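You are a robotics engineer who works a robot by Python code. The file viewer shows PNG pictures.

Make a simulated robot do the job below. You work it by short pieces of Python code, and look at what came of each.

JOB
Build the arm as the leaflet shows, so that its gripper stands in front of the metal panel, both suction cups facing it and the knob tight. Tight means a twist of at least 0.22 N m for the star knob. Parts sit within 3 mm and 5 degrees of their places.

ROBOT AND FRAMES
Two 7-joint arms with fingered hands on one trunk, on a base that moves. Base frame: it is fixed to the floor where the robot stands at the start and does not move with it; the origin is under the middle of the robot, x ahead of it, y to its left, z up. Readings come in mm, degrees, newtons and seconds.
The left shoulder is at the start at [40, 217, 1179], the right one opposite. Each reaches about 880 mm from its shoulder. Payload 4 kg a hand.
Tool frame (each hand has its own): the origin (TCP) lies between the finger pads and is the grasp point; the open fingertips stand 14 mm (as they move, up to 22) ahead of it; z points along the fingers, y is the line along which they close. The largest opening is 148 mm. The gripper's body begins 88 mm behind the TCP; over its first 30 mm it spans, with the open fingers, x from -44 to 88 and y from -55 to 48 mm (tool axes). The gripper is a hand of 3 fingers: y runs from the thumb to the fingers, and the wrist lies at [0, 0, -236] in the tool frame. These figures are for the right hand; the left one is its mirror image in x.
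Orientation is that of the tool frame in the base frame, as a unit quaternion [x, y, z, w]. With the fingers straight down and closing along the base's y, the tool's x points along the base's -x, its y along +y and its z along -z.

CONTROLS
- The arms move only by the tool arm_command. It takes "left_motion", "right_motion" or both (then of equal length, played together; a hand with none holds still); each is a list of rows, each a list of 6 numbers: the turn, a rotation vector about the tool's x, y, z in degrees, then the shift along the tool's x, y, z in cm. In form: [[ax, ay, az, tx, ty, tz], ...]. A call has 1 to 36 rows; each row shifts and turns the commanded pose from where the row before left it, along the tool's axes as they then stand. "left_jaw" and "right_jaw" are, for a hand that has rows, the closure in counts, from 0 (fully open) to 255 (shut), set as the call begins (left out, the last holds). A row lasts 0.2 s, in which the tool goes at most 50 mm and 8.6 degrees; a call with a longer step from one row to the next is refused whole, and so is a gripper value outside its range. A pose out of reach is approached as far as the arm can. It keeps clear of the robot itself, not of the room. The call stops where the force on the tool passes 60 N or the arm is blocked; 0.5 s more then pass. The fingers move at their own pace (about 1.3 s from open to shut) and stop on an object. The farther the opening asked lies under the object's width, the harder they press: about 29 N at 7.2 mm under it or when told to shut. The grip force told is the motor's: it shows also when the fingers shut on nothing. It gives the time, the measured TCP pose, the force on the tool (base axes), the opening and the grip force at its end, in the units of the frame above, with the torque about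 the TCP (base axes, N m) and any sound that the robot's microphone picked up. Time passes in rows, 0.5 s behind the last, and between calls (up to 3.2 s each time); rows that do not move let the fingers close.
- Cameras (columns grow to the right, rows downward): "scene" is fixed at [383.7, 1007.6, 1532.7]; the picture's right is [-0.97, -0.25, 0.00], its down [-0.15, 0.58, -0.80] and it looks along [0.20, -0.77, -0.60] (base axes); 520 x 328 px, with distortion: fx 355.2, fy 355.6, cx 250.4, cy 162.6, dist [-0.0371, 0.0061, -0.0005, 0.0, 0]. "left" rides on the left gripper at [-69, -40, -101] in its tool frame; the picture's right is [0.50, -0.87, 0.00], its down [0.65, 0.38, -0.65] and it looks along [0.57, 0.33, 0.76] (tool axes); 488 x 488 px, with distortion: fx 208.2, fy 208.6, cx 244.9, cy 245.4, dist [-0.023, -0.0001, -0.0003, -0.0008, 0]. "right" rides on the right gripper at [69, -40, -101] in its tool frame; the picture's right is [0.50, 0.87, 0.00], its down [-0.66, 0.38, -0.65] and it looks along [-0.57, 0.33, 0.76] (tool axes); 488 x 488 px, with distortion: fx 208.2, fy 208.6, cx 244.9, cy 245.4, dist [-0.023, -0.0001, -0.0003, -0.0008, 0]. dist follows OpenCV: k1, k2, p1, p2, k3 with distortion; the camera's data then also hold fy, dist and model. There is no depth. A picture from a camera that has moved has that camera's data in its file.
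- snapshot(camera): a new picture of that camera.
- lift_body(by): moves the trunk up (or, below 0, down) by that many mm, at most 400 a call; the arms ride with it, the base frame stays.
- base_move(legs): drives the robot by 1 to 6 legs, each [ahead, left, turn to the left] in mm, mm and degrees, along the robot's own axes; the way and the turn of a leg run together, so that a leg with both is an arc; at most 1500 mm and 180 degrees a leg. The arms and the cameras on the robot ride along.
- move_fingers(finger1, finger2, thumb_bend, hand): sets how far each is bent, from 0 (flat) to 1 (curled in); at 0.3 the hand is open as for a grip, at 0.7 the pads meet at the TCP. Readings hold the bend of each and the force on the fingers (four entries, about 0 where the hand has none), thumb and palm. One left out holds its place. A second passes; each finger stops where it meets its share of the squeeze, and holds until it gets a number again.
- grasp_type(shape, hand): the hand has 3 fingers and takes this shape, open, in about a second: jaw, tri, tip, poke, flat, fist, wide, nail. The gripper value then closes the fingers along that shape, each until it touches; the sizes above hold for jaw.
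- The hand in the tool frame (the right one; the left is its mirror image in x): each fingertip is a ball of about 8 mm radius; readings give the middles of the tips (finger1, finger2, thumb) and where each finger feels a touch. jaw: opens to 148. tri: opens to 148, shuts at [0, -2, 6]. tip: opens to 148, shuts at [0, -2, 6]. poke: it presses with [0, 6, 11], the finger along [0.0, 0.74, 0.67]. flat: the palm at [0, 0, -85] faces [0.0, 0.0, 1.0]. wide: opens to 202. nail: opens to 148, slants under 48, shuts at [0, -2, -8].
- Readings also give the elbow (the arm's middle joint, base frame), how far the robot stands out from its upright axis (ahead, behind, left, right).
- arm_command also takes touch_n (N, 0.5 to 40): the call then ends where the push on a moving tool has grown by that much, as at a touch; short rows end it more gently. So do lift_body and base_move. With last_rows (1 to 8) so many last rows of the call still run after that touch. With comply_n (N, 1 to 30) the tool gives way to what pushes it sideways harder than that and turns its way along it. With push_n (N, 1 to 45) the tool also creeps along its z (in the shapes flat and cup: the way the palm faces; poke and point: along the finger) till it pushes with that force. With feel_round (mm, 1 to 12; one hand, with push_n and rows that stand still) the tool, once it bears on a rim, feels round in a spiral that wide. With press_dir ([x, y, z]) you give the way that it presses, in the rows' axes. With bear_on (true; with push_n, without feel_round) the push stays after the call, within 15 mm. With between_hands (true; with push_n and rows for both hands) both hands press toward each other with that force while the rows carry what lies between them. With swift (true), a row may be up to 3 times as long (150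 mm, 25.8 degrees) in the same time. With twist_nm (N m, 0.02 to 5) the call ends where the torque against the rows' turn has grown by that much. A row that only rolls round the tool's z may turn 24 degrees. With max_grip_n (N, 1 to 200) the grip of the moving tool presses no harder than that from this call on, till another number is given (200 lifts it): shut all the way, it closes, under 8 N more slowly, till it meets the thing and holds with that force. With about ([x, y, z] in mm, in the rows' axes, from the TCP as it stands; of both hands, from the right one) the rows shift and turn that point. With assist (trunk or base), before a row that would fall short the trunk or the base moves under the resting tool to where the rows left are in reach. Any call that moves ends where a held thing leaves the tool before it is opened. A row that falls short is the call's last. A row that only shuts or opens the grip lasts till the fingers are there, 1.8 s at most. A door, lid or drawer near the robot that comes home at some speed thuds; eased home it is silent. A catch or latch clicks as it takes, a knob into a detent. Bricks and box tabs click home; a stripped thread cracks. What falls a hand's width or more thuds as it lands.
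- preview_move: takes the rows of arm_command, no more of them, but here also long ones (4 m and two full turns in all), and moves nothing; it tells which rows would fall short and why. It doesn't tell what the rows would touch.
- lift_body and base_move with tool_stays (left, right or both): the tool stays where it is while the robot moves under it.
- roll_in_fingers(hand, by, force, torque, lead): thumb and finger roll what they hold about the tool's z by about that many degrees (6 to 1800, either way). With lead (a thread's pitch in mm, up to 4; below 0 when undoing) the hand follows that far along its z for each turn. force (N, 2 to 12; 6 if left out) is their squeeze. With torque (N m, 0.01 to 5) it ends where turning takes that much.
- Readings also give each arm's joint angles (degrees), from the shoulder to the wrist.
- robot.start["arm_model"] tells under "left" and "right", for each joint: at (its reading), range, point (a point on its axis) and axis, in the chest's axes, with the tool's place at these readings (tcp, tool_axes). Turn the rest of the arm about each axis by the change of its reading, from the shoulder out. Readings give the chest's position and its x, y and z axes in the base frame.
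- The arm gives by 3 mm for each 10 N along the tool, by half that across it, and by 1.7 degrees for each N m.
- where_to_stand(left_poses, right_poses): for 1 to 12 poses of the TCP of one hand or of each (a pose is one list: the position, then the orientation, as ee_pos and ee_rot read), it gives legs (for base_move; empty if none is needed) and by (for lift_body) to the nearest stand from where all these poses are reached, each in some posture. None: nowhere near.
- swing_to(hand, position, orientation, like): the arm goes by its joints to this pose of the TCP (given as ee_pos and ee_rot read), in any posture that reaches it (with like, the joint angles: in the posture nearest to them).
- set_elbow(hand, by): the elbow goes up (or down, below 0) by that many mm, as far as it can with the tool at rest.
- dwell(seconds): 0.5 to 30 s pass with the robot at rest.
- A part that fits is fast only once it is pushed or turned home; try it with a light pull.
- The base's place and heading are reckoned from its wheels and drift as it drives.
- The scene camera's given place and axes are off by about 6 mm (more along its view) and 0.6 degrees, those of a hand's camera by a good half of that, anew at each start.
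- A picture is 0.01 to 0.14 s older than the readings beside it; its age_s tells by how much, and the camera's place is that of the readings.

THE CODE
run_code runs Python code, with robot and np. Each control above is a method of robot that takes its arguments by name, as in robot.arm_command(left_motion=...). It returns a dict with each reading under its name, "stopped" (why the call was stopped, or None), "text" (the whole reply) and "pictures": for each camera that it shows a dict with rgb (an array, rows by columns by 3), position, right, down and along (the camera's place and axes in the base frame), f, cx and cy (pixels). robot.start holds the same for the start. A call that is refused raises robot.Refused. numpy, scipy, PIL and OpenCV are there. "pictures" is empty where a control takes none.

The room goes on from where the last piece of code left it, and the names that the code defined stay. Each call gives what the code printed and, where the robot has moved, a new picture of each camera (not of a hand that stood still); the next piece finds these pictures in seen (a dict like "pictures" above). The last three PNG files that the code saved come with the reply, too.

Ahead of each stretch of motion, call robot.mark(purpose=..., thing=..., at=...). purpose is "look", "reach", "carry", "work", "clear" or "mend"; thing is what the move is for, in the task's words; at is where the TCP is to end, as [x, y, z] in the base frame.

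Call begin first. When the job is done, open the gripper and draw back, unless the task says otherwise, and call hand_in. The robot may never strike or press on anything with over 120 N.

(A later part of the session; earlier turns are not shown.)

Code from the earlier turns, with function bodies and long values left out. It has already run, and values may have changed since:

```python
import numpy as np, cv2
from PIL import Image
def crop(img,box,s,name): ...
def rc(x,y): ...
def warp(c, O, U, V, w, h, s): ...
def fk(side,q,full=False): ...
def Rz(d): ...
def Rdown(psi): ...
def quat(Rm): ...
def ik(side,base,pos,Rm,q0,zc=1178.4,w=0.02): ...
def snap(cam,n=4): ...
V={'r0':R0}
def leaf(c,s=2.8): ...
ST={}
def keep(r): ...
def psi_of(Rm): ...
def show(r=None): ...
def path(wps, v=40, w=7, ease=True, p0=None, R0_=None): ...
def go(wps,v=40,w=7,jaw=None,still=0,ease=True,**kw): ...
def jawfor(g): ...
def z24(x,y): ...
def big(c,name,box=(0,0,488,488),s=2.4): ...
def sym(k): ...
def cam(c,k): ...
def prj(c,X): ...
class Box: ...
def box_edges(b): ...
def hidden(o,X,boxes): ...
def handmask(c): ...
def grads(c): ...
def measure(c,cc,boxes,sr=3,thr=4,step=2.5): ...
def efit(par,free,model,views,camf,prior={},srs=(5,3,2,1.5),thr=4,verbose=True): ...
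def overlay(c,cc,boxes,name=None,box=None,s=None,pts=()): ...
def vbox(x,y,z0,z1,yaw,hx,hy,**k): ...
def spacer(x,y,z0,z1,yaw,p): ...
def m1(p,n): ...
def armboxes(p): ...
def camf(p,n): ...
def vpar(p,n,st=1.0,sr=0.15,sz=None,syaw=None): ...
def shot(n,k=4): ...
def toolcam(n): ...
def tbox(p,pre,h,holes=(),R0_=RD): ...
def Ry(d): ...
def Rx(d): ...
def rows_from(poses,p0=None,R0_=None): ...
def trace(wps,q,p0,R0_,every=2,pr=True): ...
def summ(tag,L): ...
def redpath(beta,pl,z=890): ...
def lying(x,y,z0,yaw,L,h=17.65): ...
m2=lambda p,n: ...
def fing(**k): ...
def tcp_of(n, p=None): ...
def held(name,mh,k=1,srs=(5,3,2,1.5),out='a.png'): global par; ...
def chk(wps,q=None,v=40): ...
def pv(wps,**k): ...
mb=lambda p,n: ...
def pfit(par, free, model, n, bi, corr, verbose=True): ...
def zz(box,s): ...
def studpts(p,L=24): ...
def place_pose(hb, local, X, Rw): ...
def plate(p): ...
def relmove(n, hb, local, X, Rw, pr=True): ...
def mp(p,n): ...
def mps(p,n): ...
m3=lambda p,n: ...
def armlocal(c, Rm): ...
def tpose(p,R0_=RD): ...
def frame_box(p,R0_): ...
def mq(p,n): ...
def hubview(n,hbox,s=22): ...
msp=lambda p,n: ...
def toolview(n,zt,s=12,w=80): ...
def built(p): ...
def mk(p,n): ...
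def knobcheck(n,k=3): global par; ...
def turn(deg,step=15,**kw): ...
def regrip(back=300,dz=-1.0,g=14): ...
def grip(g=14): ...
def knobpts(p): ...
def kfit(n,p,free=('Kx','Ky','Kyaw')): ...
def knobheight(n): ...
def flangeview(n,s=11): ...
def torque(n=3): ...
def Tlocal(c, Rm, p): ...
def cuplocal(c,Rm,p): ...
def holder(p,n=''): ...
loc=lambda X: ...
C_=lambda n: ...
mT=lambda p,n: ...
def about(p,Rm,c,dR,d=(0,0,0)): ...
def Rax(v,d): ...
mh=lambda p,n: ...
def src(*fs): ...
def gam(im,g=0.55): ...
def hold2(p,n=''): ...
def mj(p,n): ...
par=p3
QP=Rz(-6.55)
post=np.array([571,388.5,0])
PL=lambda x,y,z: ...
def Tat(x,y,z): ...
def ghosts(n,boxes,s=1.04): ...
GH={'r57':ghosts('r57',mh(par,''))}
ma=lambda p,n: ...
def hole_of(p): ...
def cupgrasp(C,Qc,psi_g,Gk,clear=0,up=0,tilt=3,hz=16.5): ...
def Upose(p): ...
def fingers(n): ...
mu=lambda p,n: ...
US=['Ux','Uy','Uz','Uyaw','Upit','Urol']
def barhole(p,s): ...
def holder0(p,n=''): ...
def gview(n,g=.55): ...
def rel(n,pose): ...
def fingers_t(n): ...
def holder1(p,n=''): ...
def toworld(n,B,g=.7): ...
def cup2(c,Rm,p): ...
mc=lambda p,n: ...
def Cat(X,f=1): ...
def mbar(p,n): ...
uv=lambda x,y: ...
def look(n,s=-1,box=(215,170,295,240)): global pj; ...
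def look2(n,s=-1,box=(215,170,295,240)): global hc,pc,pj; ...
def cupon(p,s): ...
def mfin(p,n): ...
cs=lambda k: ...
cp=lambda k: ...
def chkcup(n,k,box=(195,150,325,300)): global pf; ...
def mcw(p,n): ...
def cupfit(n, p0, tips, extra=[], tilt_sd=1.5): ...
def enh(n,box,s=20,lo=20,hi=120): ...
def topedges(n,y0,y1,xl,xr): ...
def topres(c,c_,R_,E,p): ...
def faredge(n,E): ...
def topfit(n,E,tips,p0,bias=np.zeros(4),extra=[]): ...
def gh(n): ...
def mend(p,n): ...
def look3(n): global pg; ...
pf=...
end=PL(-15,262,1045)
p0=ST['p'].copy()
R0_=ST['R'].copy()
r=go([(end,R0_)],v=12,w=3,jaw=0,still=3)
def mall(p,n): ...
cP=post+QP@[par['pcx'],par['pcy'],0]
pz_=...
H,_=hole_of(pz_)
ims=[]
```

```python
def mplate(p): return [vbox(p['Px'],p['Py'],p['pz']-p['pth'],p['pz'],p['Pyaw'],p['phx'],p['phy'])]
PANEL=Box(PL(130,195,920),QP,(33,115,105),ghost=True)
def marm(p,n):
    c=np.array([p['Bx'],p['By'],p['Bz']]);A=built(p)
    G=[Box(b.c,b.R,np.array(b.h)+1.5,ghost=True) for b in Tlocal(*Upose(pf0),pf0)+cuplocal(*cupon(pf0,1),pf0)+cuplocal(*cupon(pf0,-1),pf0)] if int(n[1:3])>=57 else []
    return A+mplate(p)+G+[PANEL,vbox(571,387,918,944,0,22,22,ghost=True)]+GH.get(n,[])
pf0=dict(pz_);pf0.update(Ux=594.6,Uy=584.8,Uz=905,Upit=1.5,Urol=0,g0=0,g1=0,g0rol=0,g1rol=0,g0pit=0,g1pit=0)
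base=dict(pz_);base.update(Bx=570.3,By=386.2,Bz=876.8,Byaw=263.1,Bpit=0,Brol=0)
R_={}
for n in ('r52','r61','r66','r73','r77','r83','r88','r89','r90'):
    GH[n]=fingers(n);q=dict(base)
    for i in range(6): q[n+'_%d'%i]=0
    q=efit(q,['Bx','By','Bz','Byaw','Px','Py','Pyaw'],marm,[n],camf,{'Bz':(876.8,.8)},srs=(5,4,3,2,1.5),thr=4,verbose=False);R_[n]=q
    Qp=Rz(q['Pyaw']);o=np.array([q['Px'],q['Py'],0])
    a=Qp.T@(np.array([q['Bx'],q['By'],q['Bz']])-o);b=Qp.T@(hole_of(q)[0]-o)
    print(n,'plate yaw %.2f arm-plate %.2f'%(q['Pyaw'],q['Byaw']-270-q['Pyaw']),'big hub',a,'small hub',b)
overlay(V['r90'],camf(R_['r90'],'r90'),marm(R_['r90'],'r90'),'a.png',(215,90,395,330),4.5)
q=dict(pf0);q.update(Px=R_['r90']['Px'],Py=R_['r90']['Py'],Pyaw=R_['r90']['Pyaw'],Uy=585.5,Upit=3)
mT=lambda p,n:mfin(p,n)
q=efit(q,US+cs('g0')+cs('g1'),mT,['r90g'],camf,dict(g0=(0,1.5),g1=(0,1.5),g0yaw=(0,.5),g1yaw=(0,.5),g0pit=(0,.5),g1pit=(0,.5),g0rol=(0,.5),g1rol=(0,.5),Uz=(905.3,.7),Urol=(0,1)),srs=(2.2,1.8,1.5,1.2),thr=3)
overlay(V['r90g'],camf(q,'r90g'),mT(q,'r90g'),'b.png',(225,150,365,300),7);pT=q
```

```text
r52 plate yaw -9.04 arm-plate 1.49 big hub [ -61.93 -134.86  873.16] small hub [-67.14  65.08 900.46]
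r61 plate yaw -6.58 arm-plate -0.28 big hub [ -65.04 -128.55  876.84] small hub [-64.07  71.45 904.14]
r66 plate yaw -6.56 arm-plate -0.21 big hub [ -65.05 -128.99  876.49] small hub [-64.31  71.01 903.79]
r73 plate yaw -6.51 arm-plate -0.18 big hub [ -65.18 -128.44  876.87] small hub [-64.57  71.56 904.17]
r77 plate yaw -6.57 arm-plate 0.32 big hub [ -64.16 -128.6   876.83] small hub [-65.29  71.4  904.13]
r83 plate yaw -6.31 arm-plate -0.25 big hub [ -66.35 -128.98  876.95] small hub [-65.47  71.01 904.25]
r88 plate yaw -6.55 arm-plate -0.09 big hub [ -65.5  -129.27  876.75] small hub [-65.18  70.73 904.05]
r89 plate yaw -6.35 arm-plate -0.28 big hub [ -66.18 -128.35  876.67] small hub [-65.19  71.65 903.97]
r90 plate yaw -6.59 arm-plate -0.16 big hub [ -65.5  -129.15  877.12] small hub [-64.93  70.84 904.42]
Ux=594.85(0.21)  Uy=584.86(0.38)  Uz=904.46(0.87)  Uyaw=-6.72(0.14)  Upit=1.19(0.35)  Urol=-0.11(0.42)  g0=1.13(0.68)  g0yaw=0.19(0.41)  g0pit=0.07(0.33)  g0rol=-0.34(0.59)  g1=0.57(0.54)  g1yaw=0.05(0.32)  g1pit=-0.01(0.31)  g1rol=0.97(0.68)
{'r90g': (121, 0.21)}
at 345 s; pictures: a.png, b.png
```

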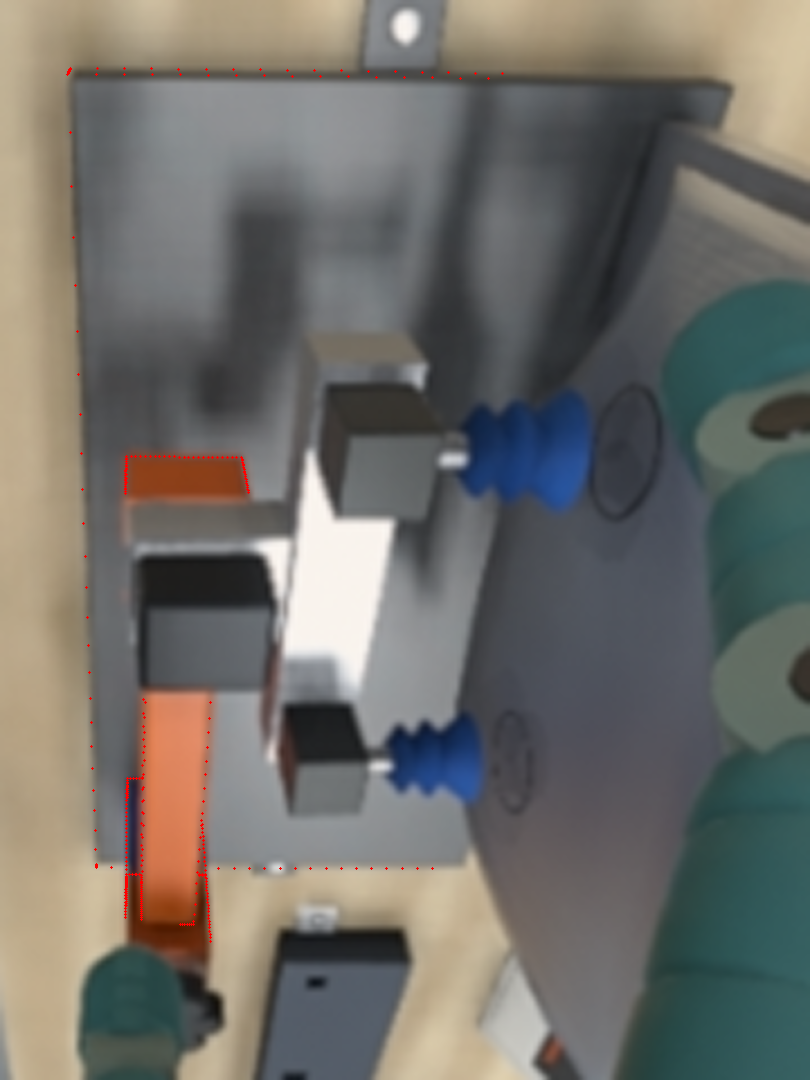

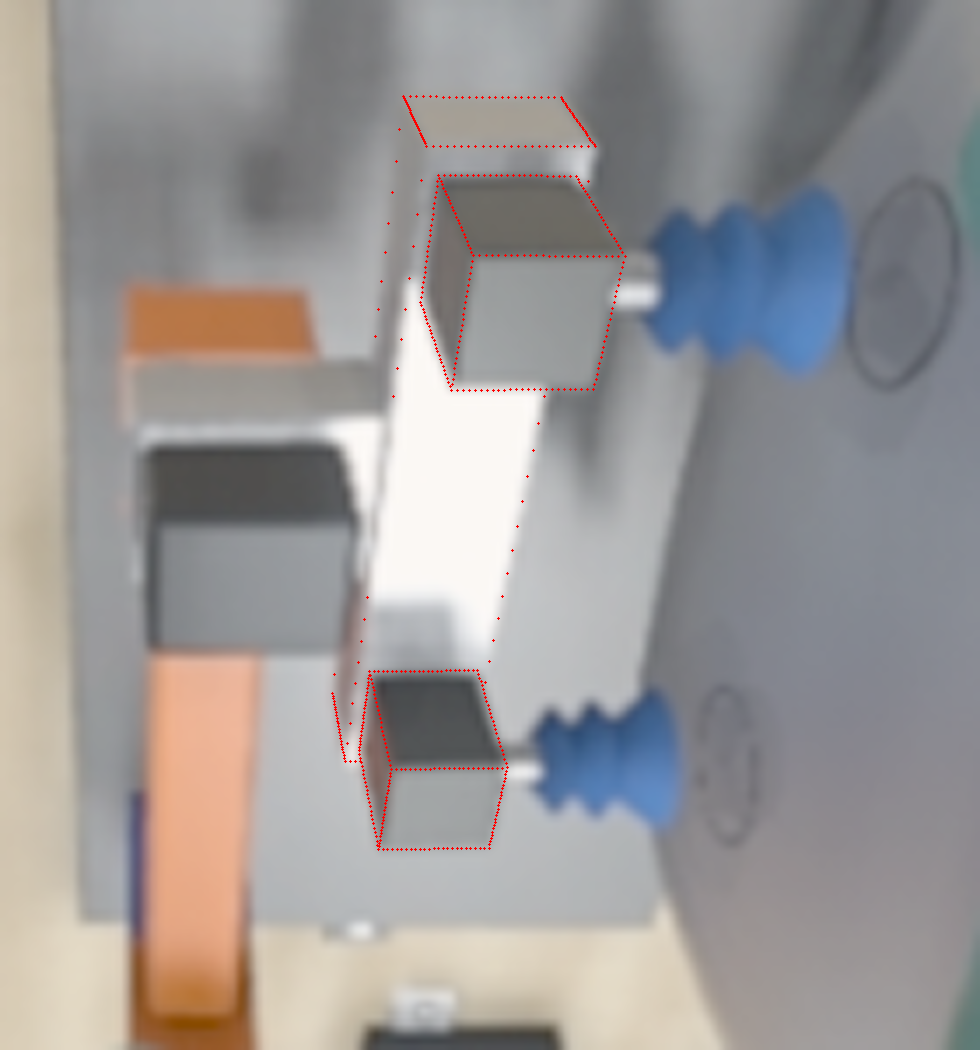

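```python
end=np.array([560.,560.,1135.])
robot.mark(purpose='clear',thing='the finished gripper arm',at=[float(x) for x in end])
W=[(end,ST['R'])];chk(W);r=go(W,v=35,w=5)
V['s91']=snap('scene',6);shot('r91',6)
s0=robot.start['pictures']['scene']['rgb']
A=[cv2.resize(im[100:328,60:330],None,fx=3,fy=3,interpolation=cv2.INTER_CUBIC) for im in (s0,V['s91']['rgb'])]
Image.fromarray(np.hstack(A)).save('a.png');big(V['r91'],'b.png')
```

```text
end [ 111.    9.  -93.   90. -105.  110.  -74.    0.  605.  283. 1358.] min|j6| 104.0 maxj4 90.0 j5 -108.0 maxj2 9.0 err 0.0 step 6.0
t 346.6 stop None p [562.0, 558.7, 1135.4] psi -126.10 z [-0.06  0.61] F [-0.2, 0.1, -0.1] T [-0.03, 0.02, -0.01] gap 147.1 gf 0.1 [0.0, 0.0, 0.1, 0.0, 0.1, 0.1] q [111.6, 10.3, -92.1, 90.4, -105.2, 111.1, -74.3] tips [[71.3, 41.2, 5.3], [-71.1, 40.8, 6.1], [0.7, -81.9, 5.7]]
["right joints allow a turn about the tool's z of: [280.0, -90.0]"]
at 347 s; pictures: scene, right, a.png, b.png
```

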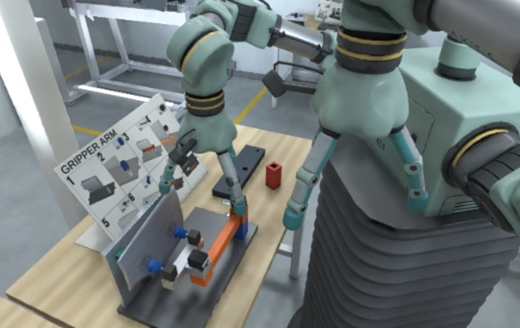

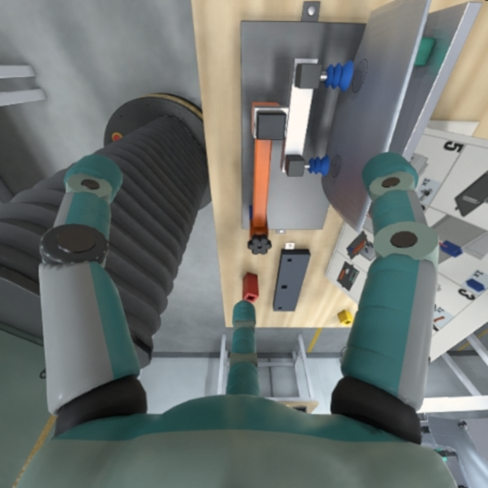

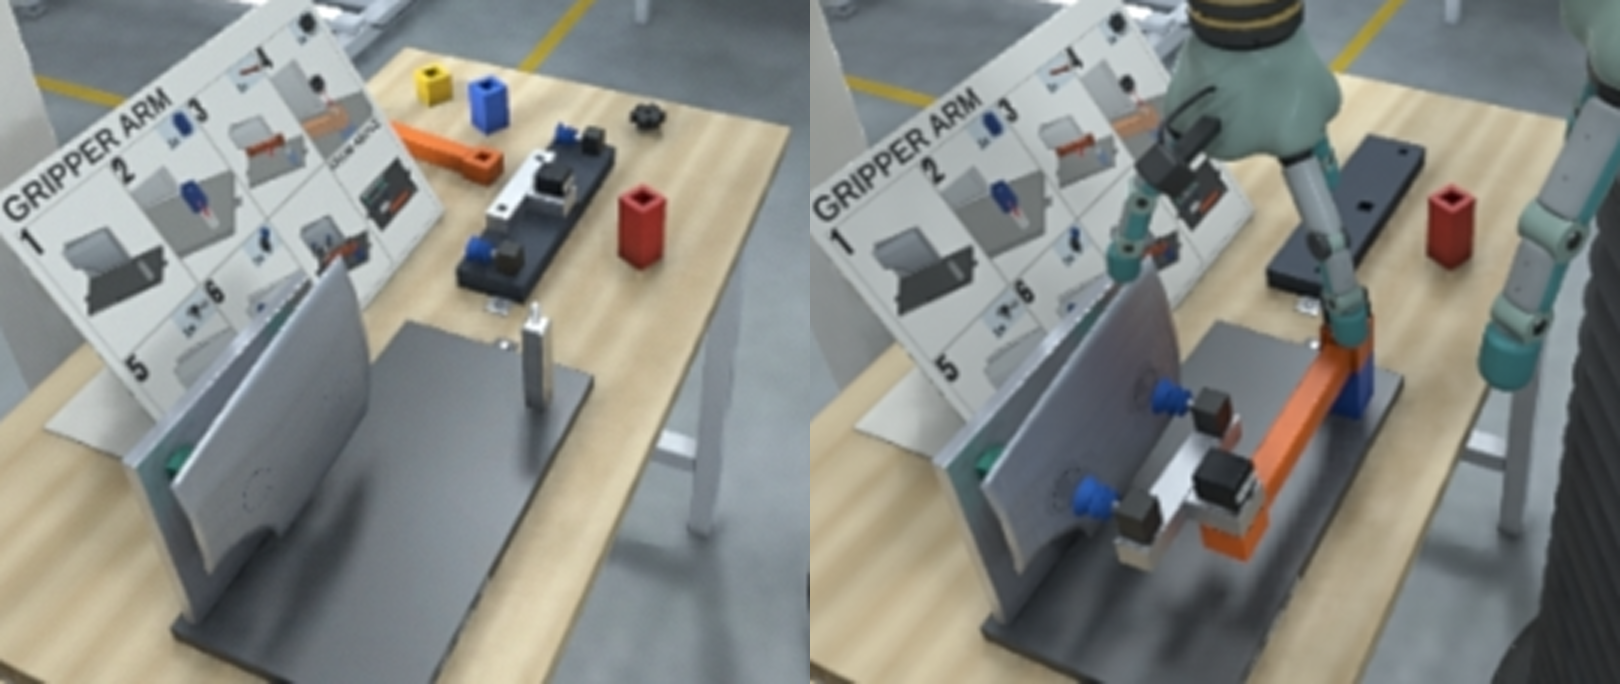

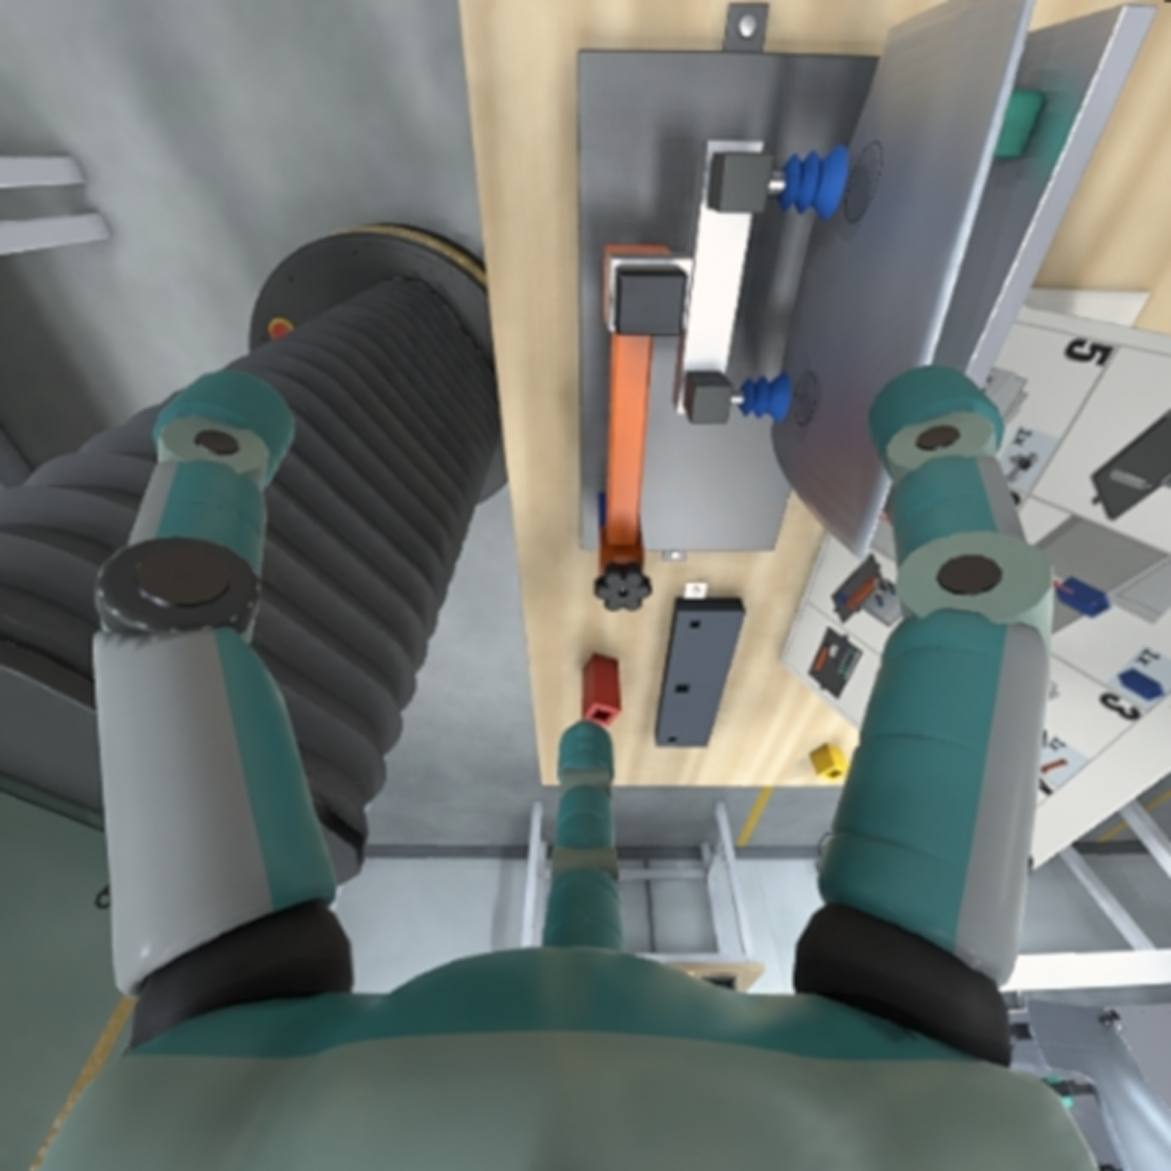

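Request:
hand_in()

```text
Handed in.
```

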